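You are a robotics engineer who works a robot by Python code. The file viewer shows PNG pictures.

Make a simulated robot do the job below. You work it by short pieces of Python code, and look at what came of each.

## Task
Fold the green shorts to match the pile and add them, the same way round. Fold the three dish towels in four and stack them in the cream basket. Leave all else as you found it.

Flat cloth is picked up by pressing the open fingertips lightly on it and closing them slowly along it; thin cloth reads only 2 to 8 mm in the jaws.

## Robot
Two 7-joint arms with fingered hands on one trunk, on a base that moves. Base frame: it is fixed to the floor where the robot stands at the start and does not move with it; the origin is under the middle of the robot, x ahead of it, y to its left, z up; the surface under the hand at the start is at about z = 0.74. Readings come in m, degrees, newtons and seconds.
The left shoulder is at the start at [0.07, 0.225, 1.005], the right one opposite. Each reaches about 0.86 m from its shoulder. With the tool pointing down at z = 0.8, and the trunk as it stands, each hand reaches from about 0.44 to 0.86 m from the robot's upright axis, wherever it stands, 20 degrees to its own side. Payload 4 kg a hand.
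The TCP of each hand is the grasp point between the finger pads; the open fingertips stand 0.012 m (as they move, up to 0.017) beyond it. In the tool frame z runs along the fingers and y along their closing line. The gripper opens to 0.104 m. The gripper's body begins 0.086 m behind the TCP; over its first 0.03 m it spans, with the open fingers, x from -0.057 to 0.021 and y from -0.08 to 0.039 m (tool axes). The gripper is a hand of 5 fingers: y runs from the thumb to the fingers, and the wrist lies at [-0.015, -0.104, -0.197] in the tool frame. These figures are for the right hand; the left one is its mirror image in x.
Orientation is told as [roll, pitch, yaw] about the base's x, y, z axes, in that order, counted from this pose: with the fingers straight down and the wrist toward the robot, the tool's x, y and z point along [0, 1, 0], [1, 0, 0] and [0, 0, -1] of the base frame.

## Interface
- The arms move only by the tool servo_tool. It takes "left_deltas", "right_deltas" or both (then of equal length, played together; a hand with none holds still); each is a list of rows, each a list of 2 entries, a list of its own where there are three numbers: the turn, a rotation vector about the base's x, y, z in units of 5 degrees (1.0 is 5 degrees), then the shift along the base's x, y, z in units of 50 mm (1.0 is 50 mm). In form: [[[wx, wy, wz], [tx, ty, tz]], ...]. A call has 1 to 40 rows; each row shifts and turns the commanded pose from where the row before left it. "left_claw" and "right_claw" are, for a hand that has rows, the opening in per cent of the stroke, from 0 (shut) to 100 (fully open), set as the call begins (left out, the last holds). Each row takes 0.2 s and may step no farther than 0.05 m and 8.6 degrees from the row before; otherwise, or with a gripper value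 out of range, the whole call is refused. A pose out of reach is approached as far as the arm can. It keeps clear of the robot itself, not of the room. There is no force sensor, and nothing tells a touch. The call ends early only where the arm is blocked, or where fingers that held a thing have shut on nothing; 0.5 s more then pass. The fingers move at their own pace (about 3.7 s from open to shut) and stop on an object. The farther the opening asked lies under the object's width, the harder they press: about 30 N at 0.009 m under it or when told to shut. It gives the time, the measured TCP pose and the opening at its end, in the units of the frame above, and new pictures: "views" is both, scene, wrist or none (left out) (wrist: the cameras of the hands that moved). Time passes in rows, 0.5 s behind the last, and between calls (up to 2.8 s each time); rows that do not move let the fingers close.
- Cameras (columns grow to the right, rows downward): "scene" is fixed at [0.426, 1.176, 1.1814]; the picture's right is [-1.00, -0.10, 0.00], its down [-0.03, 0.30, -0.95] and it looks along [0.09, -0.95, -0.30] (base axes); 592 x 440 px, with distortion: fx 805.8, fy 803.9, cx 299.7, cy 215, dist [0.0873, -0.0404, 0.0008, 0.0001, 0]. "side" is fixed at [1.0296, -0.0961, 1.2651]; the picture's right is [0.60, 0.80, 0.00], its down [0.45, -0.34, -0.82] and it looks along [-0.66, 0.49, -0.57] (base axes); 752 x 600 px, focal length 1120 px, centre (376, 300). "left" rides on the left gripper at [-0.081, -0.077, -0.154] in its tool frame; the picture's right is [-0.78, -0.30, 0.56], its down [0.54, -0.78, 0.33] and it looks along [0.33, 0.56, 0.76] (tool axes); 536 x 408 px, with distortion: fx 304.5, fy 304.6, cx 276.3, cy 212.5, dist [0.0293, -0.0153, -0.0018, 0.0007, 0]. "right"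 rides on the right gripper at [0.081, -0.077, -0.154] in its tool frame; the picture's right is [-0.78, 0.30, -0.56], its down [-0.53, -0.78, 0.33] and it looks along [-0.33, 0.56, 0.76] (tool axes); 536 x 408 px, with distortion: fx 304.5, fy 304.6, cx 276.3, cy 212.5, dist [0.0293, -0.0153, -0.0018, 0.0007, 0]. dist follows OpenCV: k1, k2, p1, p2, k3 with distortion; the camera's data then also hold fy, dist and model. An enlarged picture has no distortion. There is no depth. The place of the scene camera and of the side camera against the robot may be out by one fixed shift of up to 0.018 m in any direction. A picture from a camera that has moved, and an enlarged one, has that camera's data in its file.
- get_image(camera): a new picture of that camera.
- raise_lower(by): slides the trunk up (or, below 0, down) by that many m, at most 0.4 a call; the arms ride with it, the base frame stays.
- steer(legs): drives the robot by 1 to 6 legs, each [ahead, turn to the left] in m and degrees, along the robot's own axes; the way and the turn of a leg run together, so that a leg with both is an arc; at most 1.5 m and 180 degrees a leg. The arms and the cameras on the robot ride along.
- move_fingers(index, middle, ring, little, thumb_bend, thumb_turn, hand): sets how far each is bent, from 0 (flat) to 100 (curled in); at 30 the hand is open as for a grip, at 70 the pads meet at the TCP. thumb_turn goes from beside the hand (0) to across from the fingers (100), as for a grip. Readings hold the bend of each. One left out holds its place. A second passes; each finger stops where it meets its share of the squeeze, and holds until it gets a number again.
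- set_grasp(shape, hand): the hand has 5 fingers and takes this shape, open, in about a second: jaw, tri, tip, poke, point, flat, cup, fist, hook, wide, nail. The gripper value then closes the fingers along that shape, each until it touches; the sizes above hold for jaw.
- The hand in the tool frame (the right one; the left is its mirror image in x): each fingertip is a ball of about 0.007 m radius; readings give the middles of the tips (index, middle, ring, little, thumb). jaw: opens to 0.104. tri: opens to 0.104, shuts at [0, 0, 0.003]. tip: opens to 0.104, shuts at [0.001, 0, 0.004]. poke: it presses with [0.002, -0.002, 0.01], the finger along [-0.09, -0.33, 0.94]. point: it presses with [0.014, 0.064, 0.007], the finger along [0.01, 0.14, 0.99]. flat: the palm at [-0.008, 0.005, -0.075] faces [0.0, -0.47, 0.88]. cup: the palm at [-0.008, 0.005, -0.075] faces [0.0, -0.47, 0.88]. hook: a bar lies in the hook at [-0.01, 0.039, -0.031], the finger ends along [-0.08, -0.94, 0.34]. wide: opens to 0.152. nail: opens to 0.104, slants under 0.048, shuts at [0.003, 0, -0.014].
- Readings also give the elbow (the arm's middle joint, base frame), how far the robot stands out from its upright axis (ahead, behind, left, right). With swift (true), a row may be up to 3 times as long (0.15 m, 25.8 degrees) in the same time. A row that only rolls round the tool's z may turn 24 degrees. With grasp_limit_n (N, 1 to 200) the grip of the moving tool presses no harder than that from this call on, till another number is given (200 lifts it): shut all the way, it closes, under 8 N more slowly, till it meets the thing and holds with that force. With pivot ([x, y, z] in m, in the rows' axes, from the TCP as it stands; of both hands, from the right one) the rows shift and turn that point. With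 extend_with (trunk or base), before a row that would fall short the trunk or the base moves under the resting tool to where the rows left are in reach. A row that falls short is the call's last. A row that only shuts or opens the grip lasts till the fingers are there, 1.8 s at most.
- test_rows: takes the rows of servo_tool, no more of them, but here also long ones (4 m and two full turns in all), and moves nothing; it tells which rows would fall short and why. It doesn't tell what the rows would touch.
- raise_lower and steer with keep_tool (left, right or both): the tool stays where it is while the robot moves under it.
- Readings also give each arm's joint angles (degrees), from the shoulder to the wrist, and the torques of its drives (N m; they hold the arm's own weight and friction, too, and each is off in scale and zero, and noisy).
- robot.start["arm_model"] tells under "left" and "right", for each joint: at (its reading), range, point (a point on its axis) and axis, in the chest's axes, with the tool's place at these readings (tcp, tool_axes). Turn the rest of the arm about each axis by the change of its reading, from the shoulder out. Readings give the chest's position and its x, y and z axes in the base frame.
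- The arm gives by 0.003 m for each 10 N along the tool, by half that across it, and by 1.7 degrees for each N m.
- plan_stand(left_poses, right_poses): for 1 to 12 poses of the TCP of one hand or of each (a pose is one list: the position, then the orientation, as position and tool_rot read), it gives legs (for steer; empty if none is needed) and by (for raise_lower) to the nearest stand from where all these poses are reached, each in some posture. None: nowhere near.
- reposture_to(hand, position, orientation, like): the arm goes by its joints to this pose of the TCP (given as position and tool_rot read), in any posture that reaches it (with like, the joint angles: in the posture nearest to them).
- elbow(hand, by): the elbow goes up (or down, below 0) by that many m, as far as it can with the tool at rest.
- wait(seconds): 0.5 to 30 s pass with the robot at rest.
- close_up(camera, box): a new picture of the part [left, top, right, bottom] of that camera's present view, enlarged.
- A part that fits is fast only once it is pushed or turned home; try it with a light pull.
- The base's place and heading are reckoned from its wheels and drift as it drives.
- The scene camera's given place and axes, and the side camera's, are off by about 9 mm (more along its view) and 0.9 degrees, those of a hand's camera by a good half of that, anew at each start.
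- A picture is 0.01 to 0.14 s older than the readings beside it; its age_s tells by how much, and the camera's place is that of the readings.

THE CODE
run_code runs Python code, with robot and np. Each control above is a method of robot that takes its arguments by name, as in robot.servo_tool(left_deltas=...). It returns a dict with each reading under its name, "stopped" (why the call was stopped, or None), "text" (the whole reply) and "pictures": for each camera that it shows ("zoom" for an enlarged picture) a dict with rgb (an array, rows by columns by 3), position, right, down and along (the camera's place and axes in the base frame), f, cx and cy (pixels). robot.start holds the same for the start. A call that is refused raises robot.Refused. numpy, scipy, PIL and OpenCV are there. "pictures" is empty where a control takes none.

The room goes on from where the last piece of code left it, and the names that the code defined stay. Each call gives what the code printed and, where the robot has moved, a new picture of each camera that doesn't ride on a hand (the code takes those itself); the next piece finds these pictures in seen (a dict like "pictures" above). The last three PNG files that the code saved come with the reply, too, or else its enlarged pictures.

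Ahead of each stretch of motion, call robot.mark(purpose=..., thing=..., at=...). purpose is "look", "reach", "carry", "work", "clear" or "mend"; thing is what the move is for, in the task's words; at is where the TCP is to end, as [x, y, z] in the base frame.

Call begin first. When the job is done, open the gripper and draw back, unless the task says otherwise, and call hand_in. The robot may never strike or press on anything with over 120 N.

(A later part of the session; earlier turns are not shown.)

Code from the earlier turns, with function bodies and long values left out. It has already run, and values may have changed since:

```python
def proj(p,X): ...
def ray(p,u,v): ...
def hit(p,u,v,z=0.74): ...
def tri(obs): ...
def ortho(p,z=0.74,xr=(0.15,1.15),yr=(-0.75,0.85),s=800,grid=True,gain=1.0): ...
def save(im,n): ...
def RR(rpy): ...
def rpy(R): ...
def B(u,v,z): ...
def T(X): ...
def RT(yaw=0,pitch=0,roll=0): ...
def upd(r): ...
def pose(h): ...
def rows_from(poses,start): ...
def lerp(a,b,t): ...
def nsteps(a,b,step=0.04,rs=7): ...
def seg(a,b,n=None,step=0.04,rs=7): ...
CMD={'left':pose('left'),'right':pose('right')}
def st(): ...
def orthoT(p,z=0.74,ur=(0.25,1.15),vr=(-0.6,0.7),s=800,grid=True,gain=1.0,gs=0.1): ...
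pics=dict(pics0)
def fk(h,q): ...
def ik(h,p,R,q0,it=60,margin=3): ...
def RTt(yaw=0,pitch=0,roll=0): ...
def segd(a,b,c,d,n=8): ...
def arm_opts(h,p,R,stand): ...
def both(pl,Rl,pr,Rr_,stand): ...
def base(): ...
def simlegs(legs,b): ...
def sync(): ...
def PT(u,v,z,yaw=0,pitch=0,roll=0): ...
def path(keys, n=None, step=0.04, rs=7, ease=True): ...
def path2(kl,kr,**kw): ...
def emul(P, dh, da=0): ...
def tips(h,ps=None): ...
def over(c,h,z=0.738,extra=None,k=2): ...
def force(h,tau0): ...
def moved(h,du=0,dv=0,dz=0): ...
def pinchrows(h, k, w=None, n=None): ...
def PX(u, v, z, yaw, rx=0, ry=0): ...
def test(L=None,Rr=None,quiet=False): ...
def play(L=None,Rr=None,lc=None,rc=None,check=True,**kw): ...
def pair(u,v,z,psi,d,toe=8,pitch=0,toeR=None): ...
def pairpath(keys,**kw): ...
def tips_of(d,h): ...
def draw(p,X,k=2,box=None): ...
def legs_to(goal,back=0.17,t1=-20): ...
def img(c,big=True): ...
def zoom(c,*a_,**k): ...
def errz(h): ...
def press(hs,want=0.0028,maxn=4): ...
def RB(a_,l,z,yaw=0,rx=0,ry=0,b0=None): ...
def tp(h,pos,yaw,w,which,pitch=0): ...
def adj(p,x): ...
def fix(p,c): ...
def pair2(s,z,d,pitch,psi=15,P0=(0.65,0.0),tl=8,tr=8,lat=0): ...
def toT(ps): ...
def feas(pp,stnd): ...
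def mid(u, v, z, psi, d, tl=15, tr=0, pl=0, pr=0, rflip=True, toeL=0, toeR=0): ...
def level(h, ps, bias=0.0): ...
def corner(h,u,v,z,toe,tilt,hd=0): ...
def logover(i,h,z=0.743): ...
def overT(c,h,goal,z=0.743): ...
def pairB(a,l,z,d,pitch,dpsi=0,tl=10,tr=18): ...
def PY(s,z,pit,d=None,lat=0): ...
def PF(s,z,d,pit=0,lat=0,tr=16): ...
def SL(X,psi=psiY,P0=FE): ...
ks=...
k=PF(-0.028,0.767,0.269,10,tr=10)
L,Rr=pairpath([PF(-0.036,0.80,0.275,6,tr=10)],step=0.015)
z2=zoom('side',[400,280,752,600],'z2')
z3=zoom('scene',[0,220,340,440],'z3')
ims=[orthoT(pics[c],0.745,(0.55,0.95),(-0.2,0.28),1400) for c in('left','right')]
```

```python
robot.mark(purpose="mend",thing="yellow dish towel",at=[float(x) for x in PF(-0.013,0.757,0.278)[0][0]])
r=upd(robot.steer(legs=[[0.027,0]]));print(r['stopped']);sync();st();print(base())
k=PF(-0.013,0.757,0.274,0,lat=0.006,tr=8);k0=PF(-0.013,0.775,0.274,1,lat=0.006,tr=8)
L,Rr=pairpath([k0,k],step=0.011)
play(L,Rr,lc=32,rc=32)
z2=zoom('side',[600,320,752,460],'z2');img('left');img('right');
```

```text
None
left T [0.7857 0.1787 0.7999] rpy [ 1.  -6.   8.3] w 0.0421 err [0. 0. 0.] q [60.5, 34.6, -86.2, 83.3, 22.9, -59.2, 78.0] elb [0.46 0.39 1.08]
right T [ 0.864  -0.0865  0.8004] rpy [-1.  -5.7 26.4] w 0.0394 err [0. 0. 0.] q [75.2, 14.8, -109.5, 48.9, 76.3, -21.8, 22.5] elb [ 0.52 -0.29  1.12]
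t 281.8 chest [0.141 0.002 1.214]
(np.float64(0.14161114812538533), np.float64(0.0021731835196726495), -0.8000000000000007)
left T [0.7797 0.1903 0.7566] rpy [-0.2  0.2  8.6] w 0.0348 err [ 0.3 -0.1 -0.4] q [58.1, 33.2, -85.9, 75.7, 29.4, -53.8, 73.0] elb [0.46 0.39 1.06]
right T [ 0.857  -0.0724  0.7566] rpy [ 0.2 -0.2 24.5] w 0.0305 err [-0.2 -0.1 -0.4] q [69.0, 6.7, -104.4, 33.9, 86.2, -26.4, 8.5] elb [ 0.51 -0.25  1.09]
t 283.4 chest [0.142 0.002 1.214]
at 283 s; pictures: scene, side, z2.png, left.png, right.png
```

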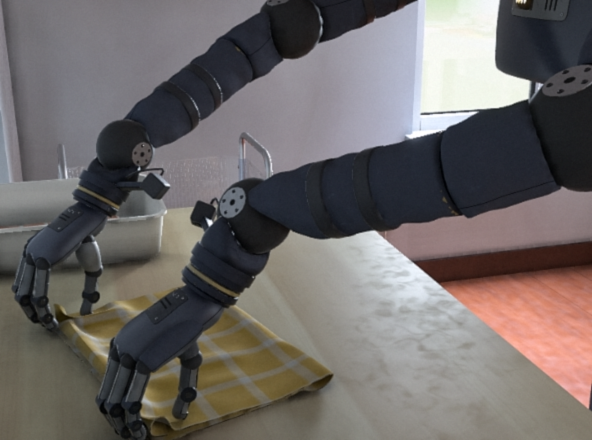

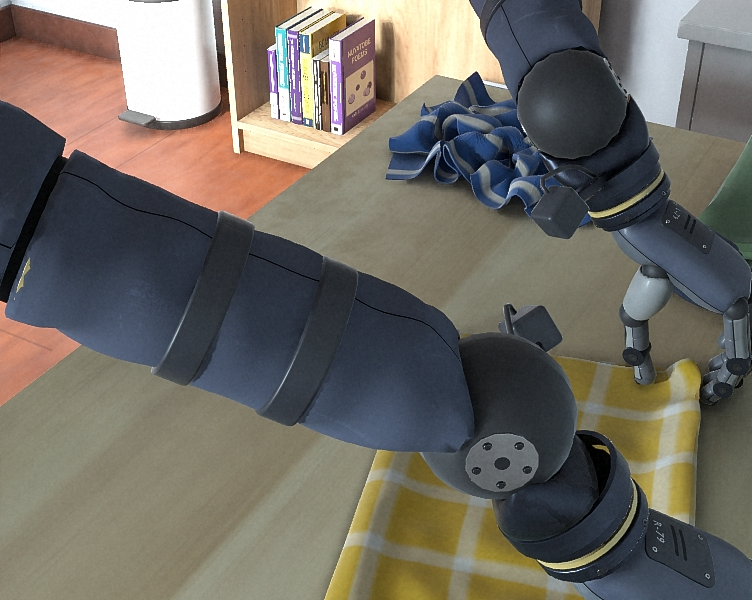

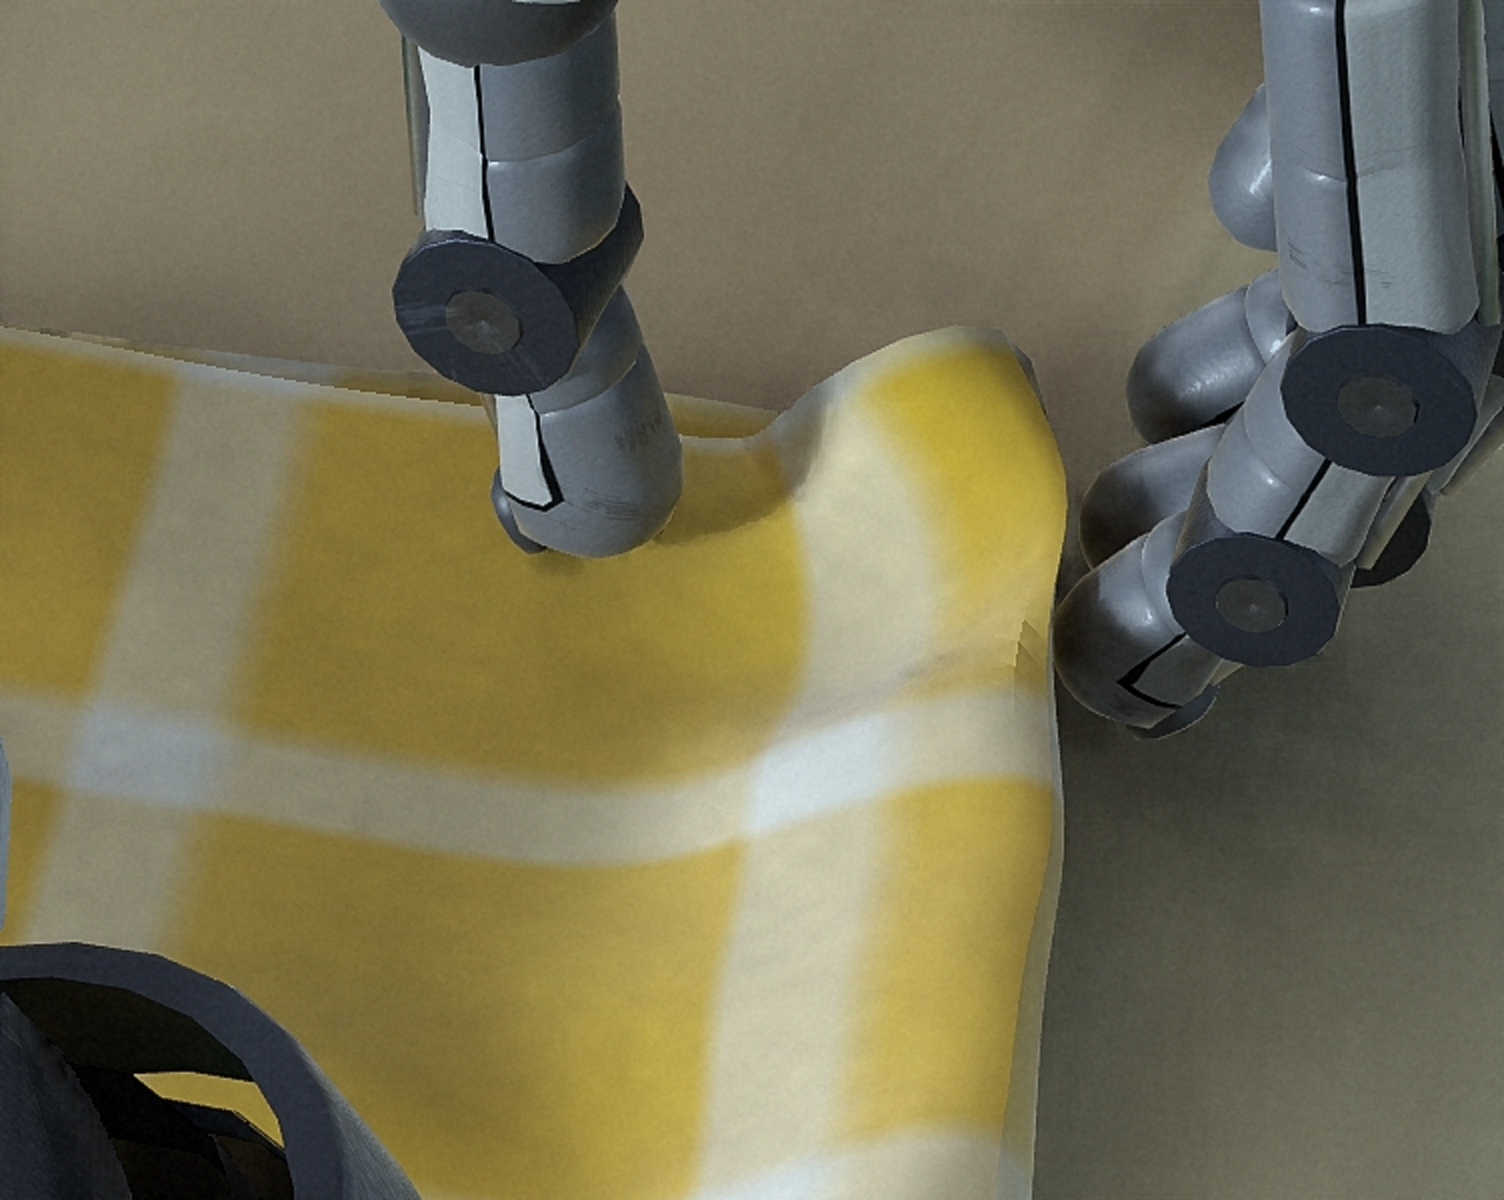

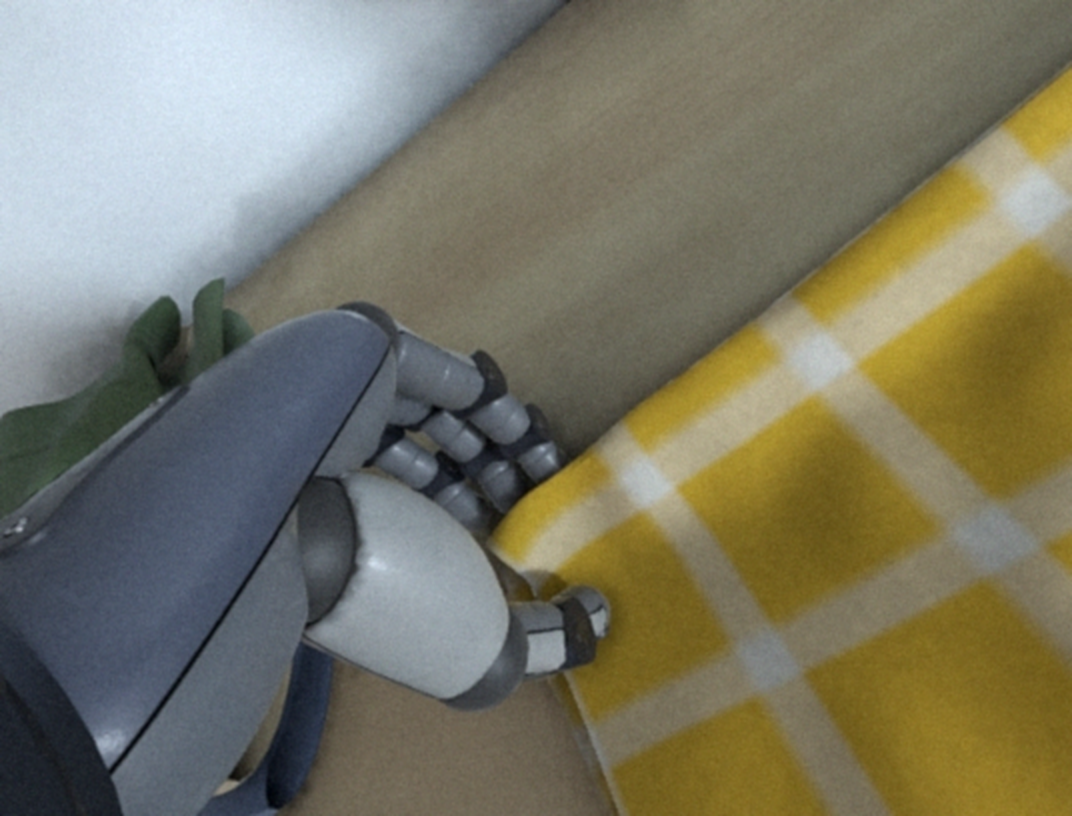

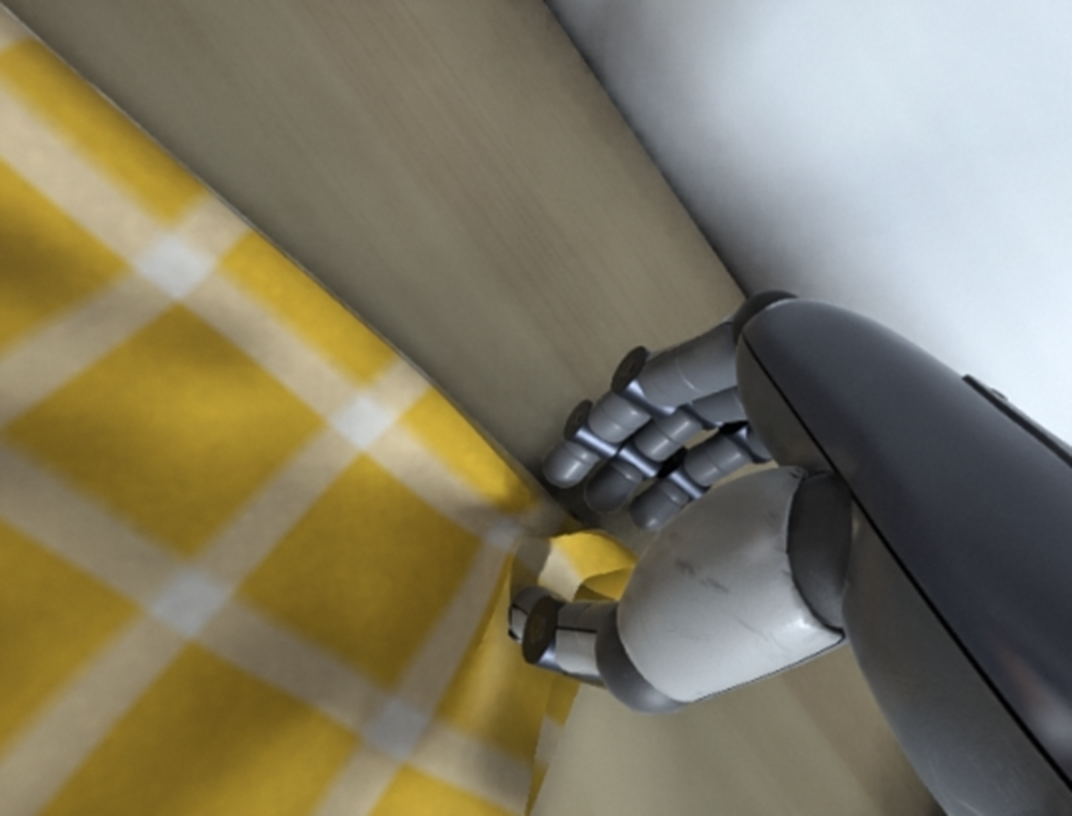

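```python
k=PF(-0.013,0.7582,0.274,0,lat=0.006,tr=8)
play([k[0]]*8,[k[1]]*8,lc=0,rc=0,check=False)
ks=[PF(-0.02,0.775,0.272,0,lat=0.005,tr=8),PF(-0.045,0.815,0.268,5,lat=0.004,tr=8)]
L,Rr=pairpath(ks,step=0.015);play(L,Rr)
z2=zoom('side',[560,280,752,480],'z2');z3=zoom('scene',[0,220,340,440],'z3');img('right');
```

```text
left T [0.7797 0.1901 0.7582] rpy [-0.2  0.1  8.6] w 0.0 err [ 0.3 -0.3  0. ] q [58.2, 33.2, -85.8, 75.9, 29.5, -53.9, 72.9] elb [0.46 0.39 1.06]
right T [ 0.857  -0.0718  0.7585] rpy [ 0.2 -0.2 24.5] w 0.0 err [-0.3  0.5  0.3] q [69.2, 6.8, -104.4, 34.3, 86.0, -26.6, 8.9] elb [ 0.52 -0.25  1.09]
t 285.5 chest [0.141 0.002 1.214]
left T [0.7503 0.1767 0.8145] rpy [ 0.7 -4.6  8.7] w 0.0 err [ 0.2  0.2 -0.5] q [60.1, 38.7, -85.6, 93.3, 23.3, -65.0, 80.0] elb [0.45 0.41 1.08]
right T [ 0.8268 -0.0806  0.8146] rpy [-0.6 -4.9 24.5] w 0.0 err [ 0.5 -0.2 -0.4] q [79.2, 20.4, -112.2, 65.3, 57.0, -26.6, 47.3] elb [ 0.52 -0.33  1.15]
t 287.5 chest [0.142 0.002 1.213]
at 288 s; pictures: scene, side, z2.png, z3.png, right.png
```

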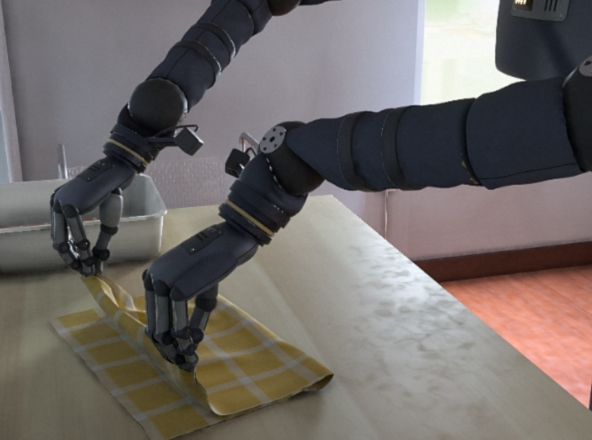

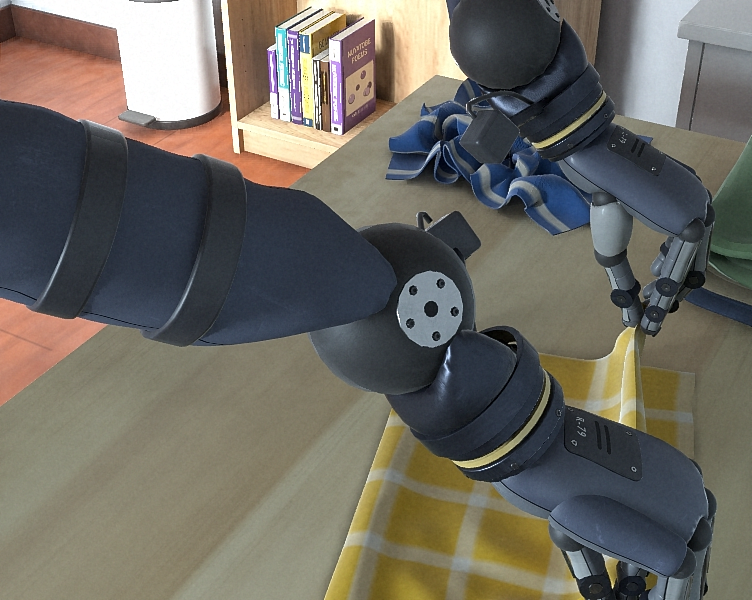

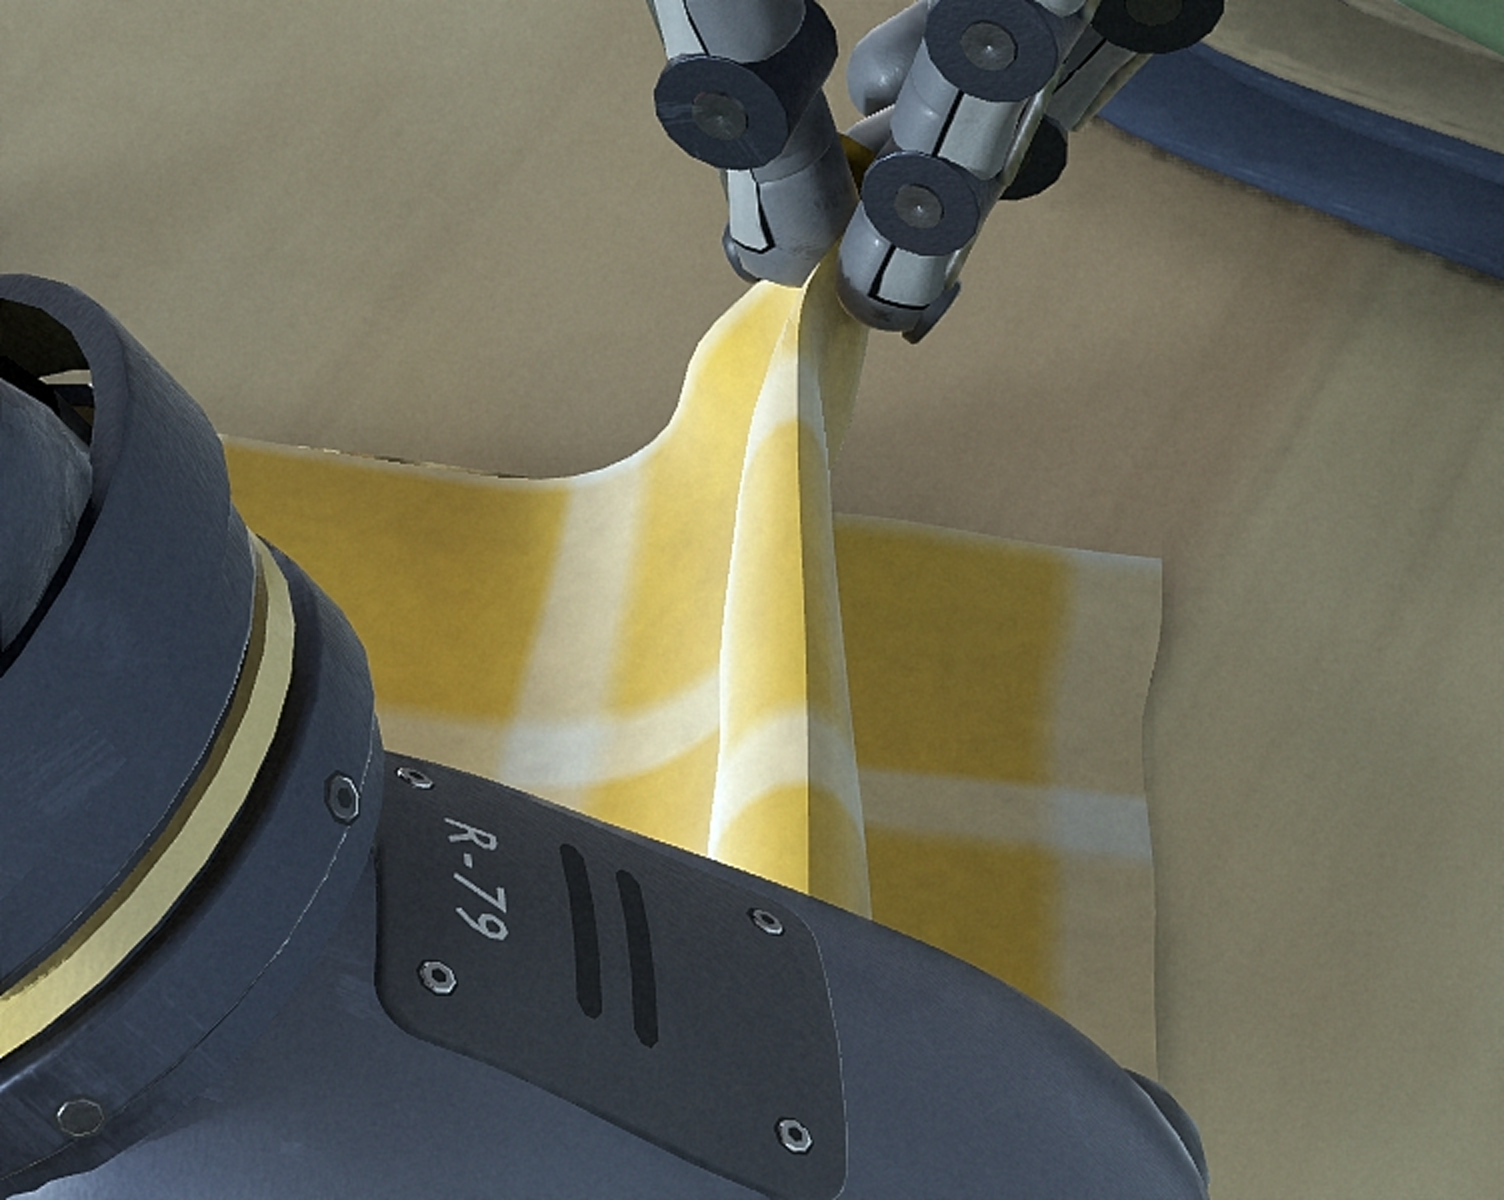

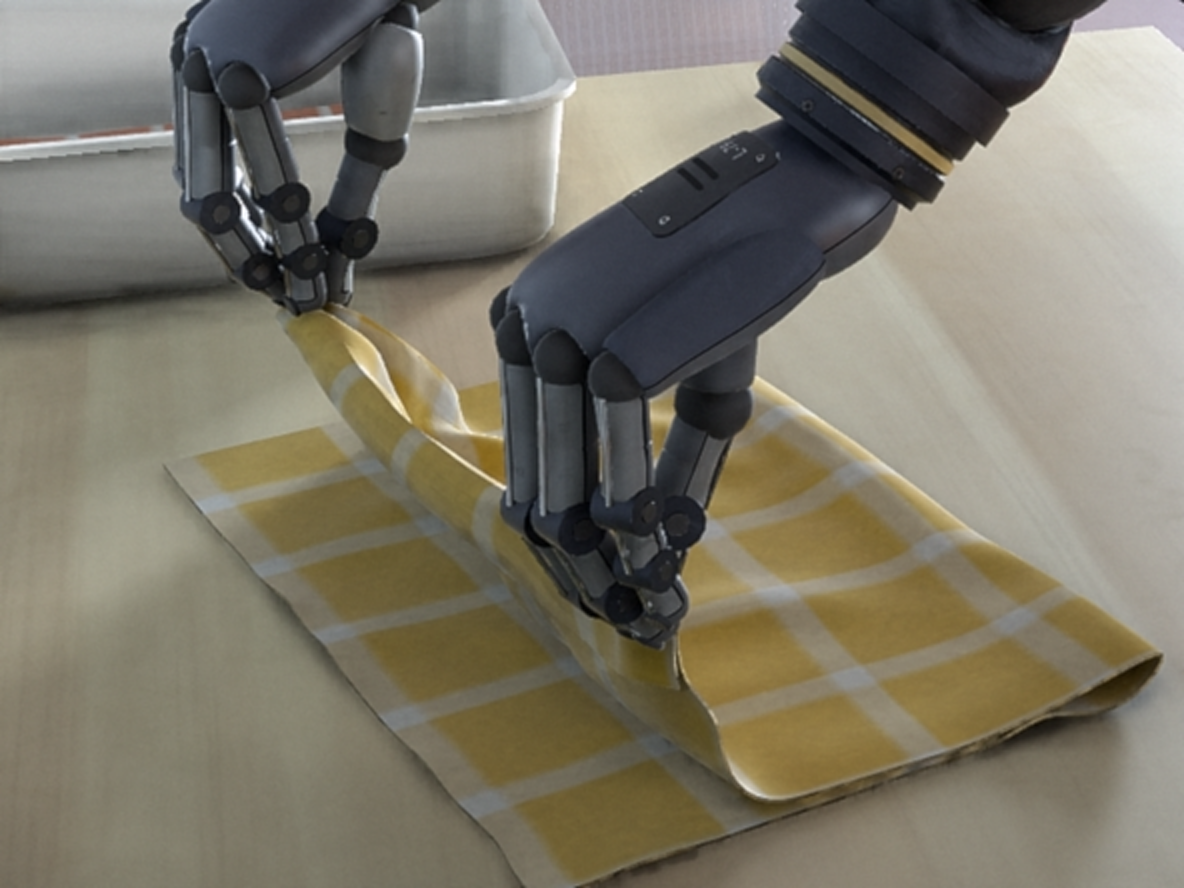

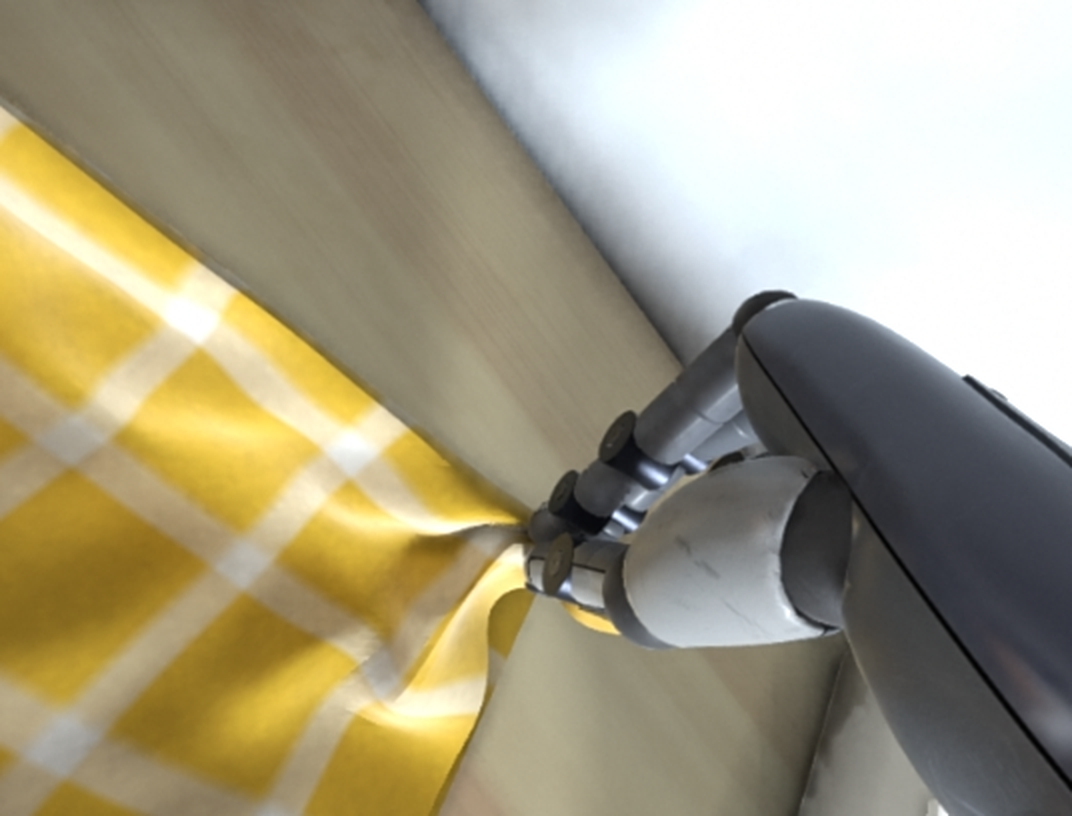

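```python
def PG(s,z,d,pit): return PF(s,z,d,pit,lat=0.004,tr=8)
ks=[PG(-0.09,0.885,0.266,12),PG(-0.17,0.935,0.264,14),PG(-0.245,0.925,0.264,12),PG(-0.235,0.895,0.262,14),PG(-0.17,0.868,0.26,24),PG(-0.11,0.835,0.258,33),PG(-0.072,0.808,0.258,38)]
L,Rr=pairpath(ks,step=0.028);print(len(L))
if test(L,Rr):
    play(L,Rr)
    z2=zoom('side',[520,280,752,520],'z2');z3=zoom('scene',[0,220,340,440],'z3');img('right');
```

```text
20
every row is in reach
left T [0.7255 0.1633 0.8073] rpy [  5.9 -37.4   6.5] w 0.0 err [-0.2 -0.8 -0.7] q [53.5, 35.2, -101.7, 98.1, -24.9, -80.8, 108.9] elb [0.44 0.4  1.04]
right T [ 0.7988 -0.0832  0.8071] rpy [ -6.5 -37.4  26.6] w 0.0 err [-0.2  0.1 -0.9] q [52.2, 31.9, -89.9, 80.3, -39.5, -32.1, 105.4] elb [ 0.44 -0.38  1.04]
t 292.1 chest [0.142 0.002 1.214]
at 292 s; pictures: scene, side, z2.png, z3.png, right.png
```

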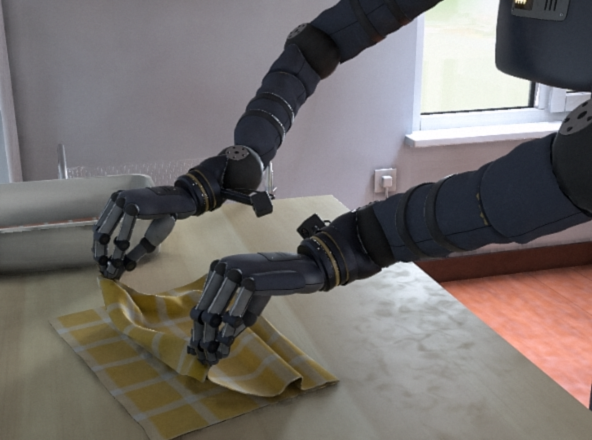

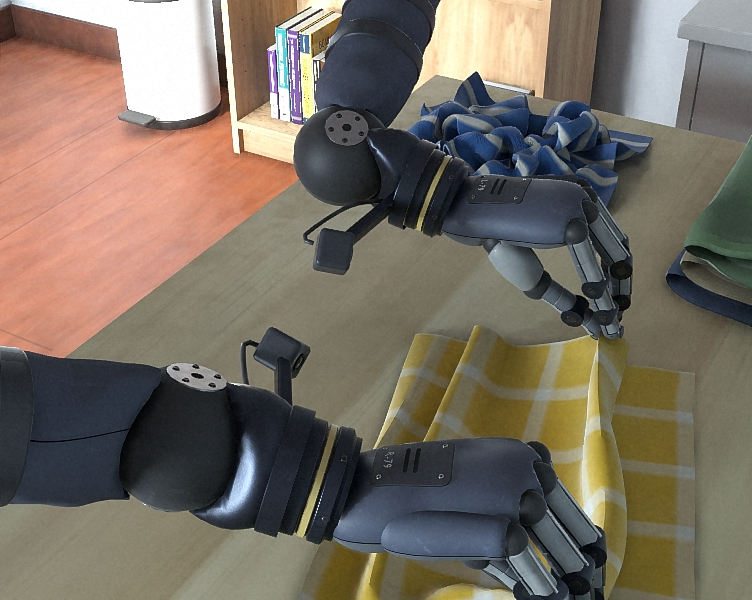

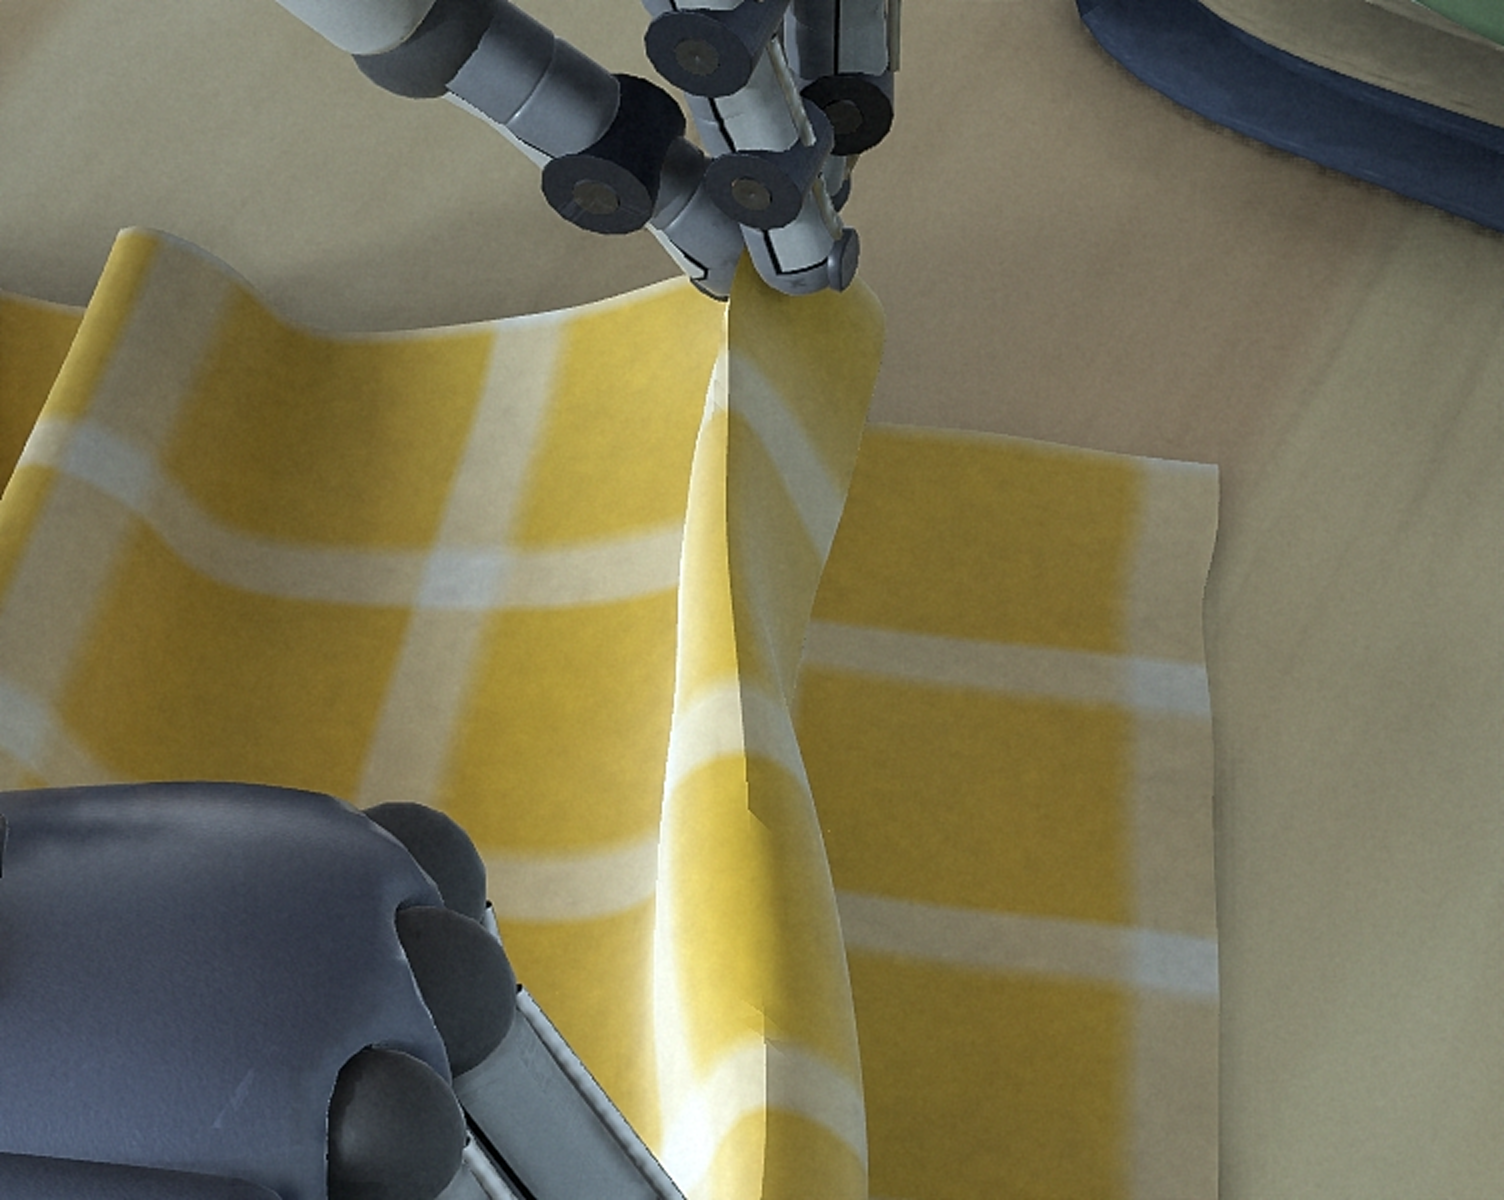

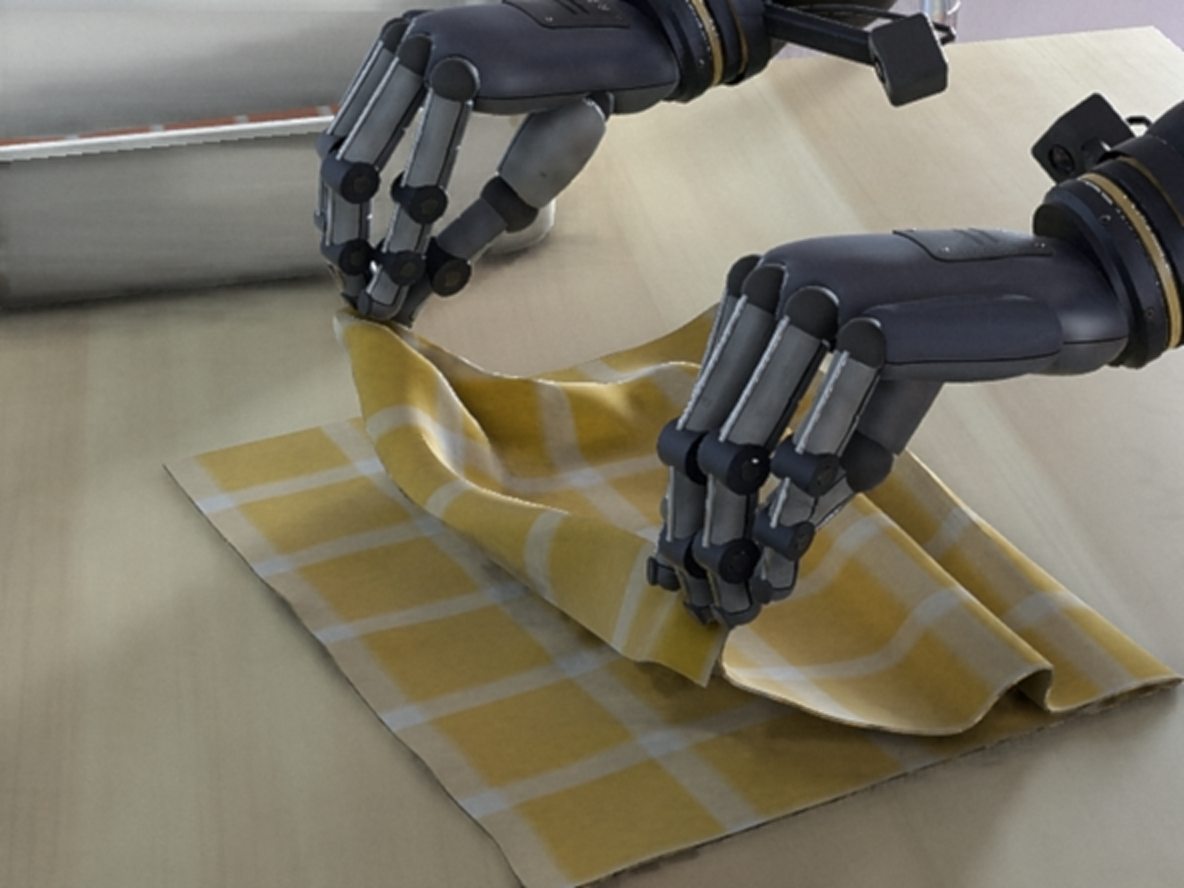

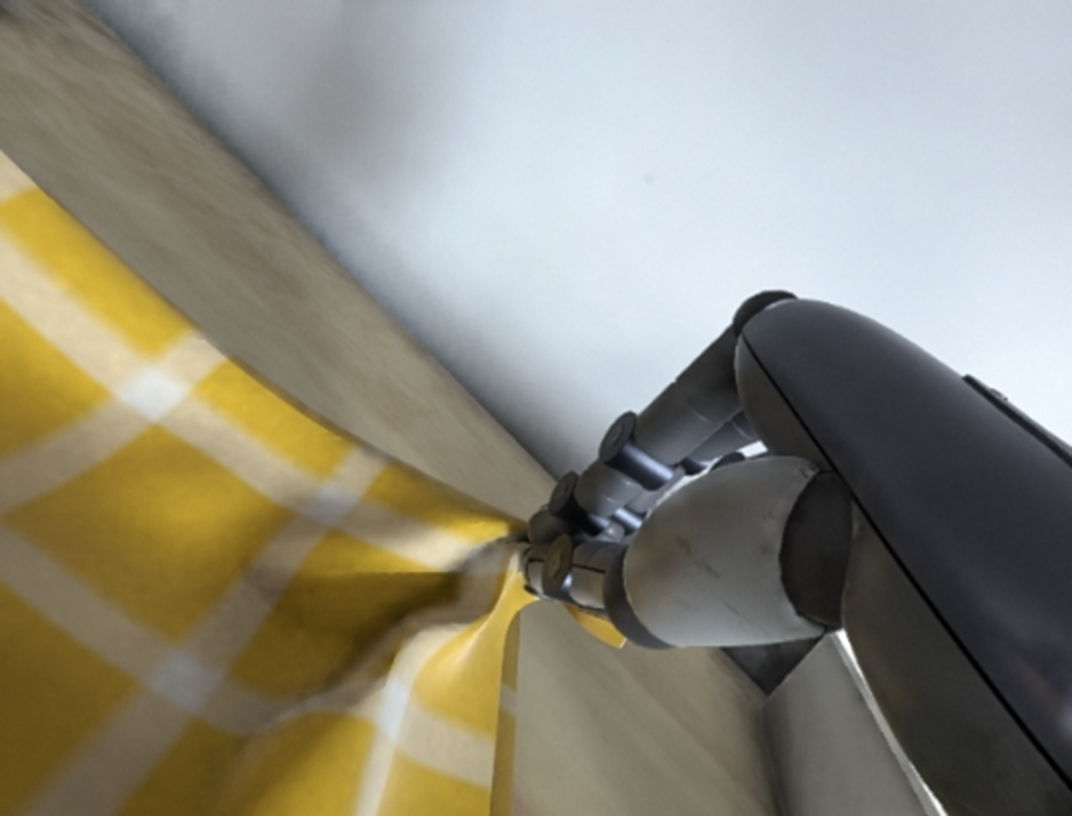

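```python
ks=[PG(-0.05,0.80,0.265,38),PG(-0.031,0.794,0.27,38)]
L,Rr=pairpath(ks,step=0.012);play(L,Rr)
z2=zoom('side',[380,280,752,560],'z2');z3=zoom('scene',[0,220,360,440],'z3');img('right');
```

```text
left T [0.7632 0.181  0.7939] rpy [  5.9 -37.4   6.5] w 0.0 err [-0.1 -0.4 -0.1] q [54.7, 34.2, -101.4, 89.5, -24.2, -73.3, 111.4] elb [0.45 0.39 1.05]
right T [ 0.8399 -0.0777  0.793 ] rpy [ -6.4 -37.3  26.5] w 0.0 err [-0.1 -0.3 -1. ] q [51.6, 25.1, -86.2, 66.5, -45.5, -24.8, 110.4] elb [ 0.45 -0.35  1.02]
t 294.1 chest [0.142 0.002 1.215]
at 294 s; pictures: scene, side, z2.png, z3.png, right.png
```

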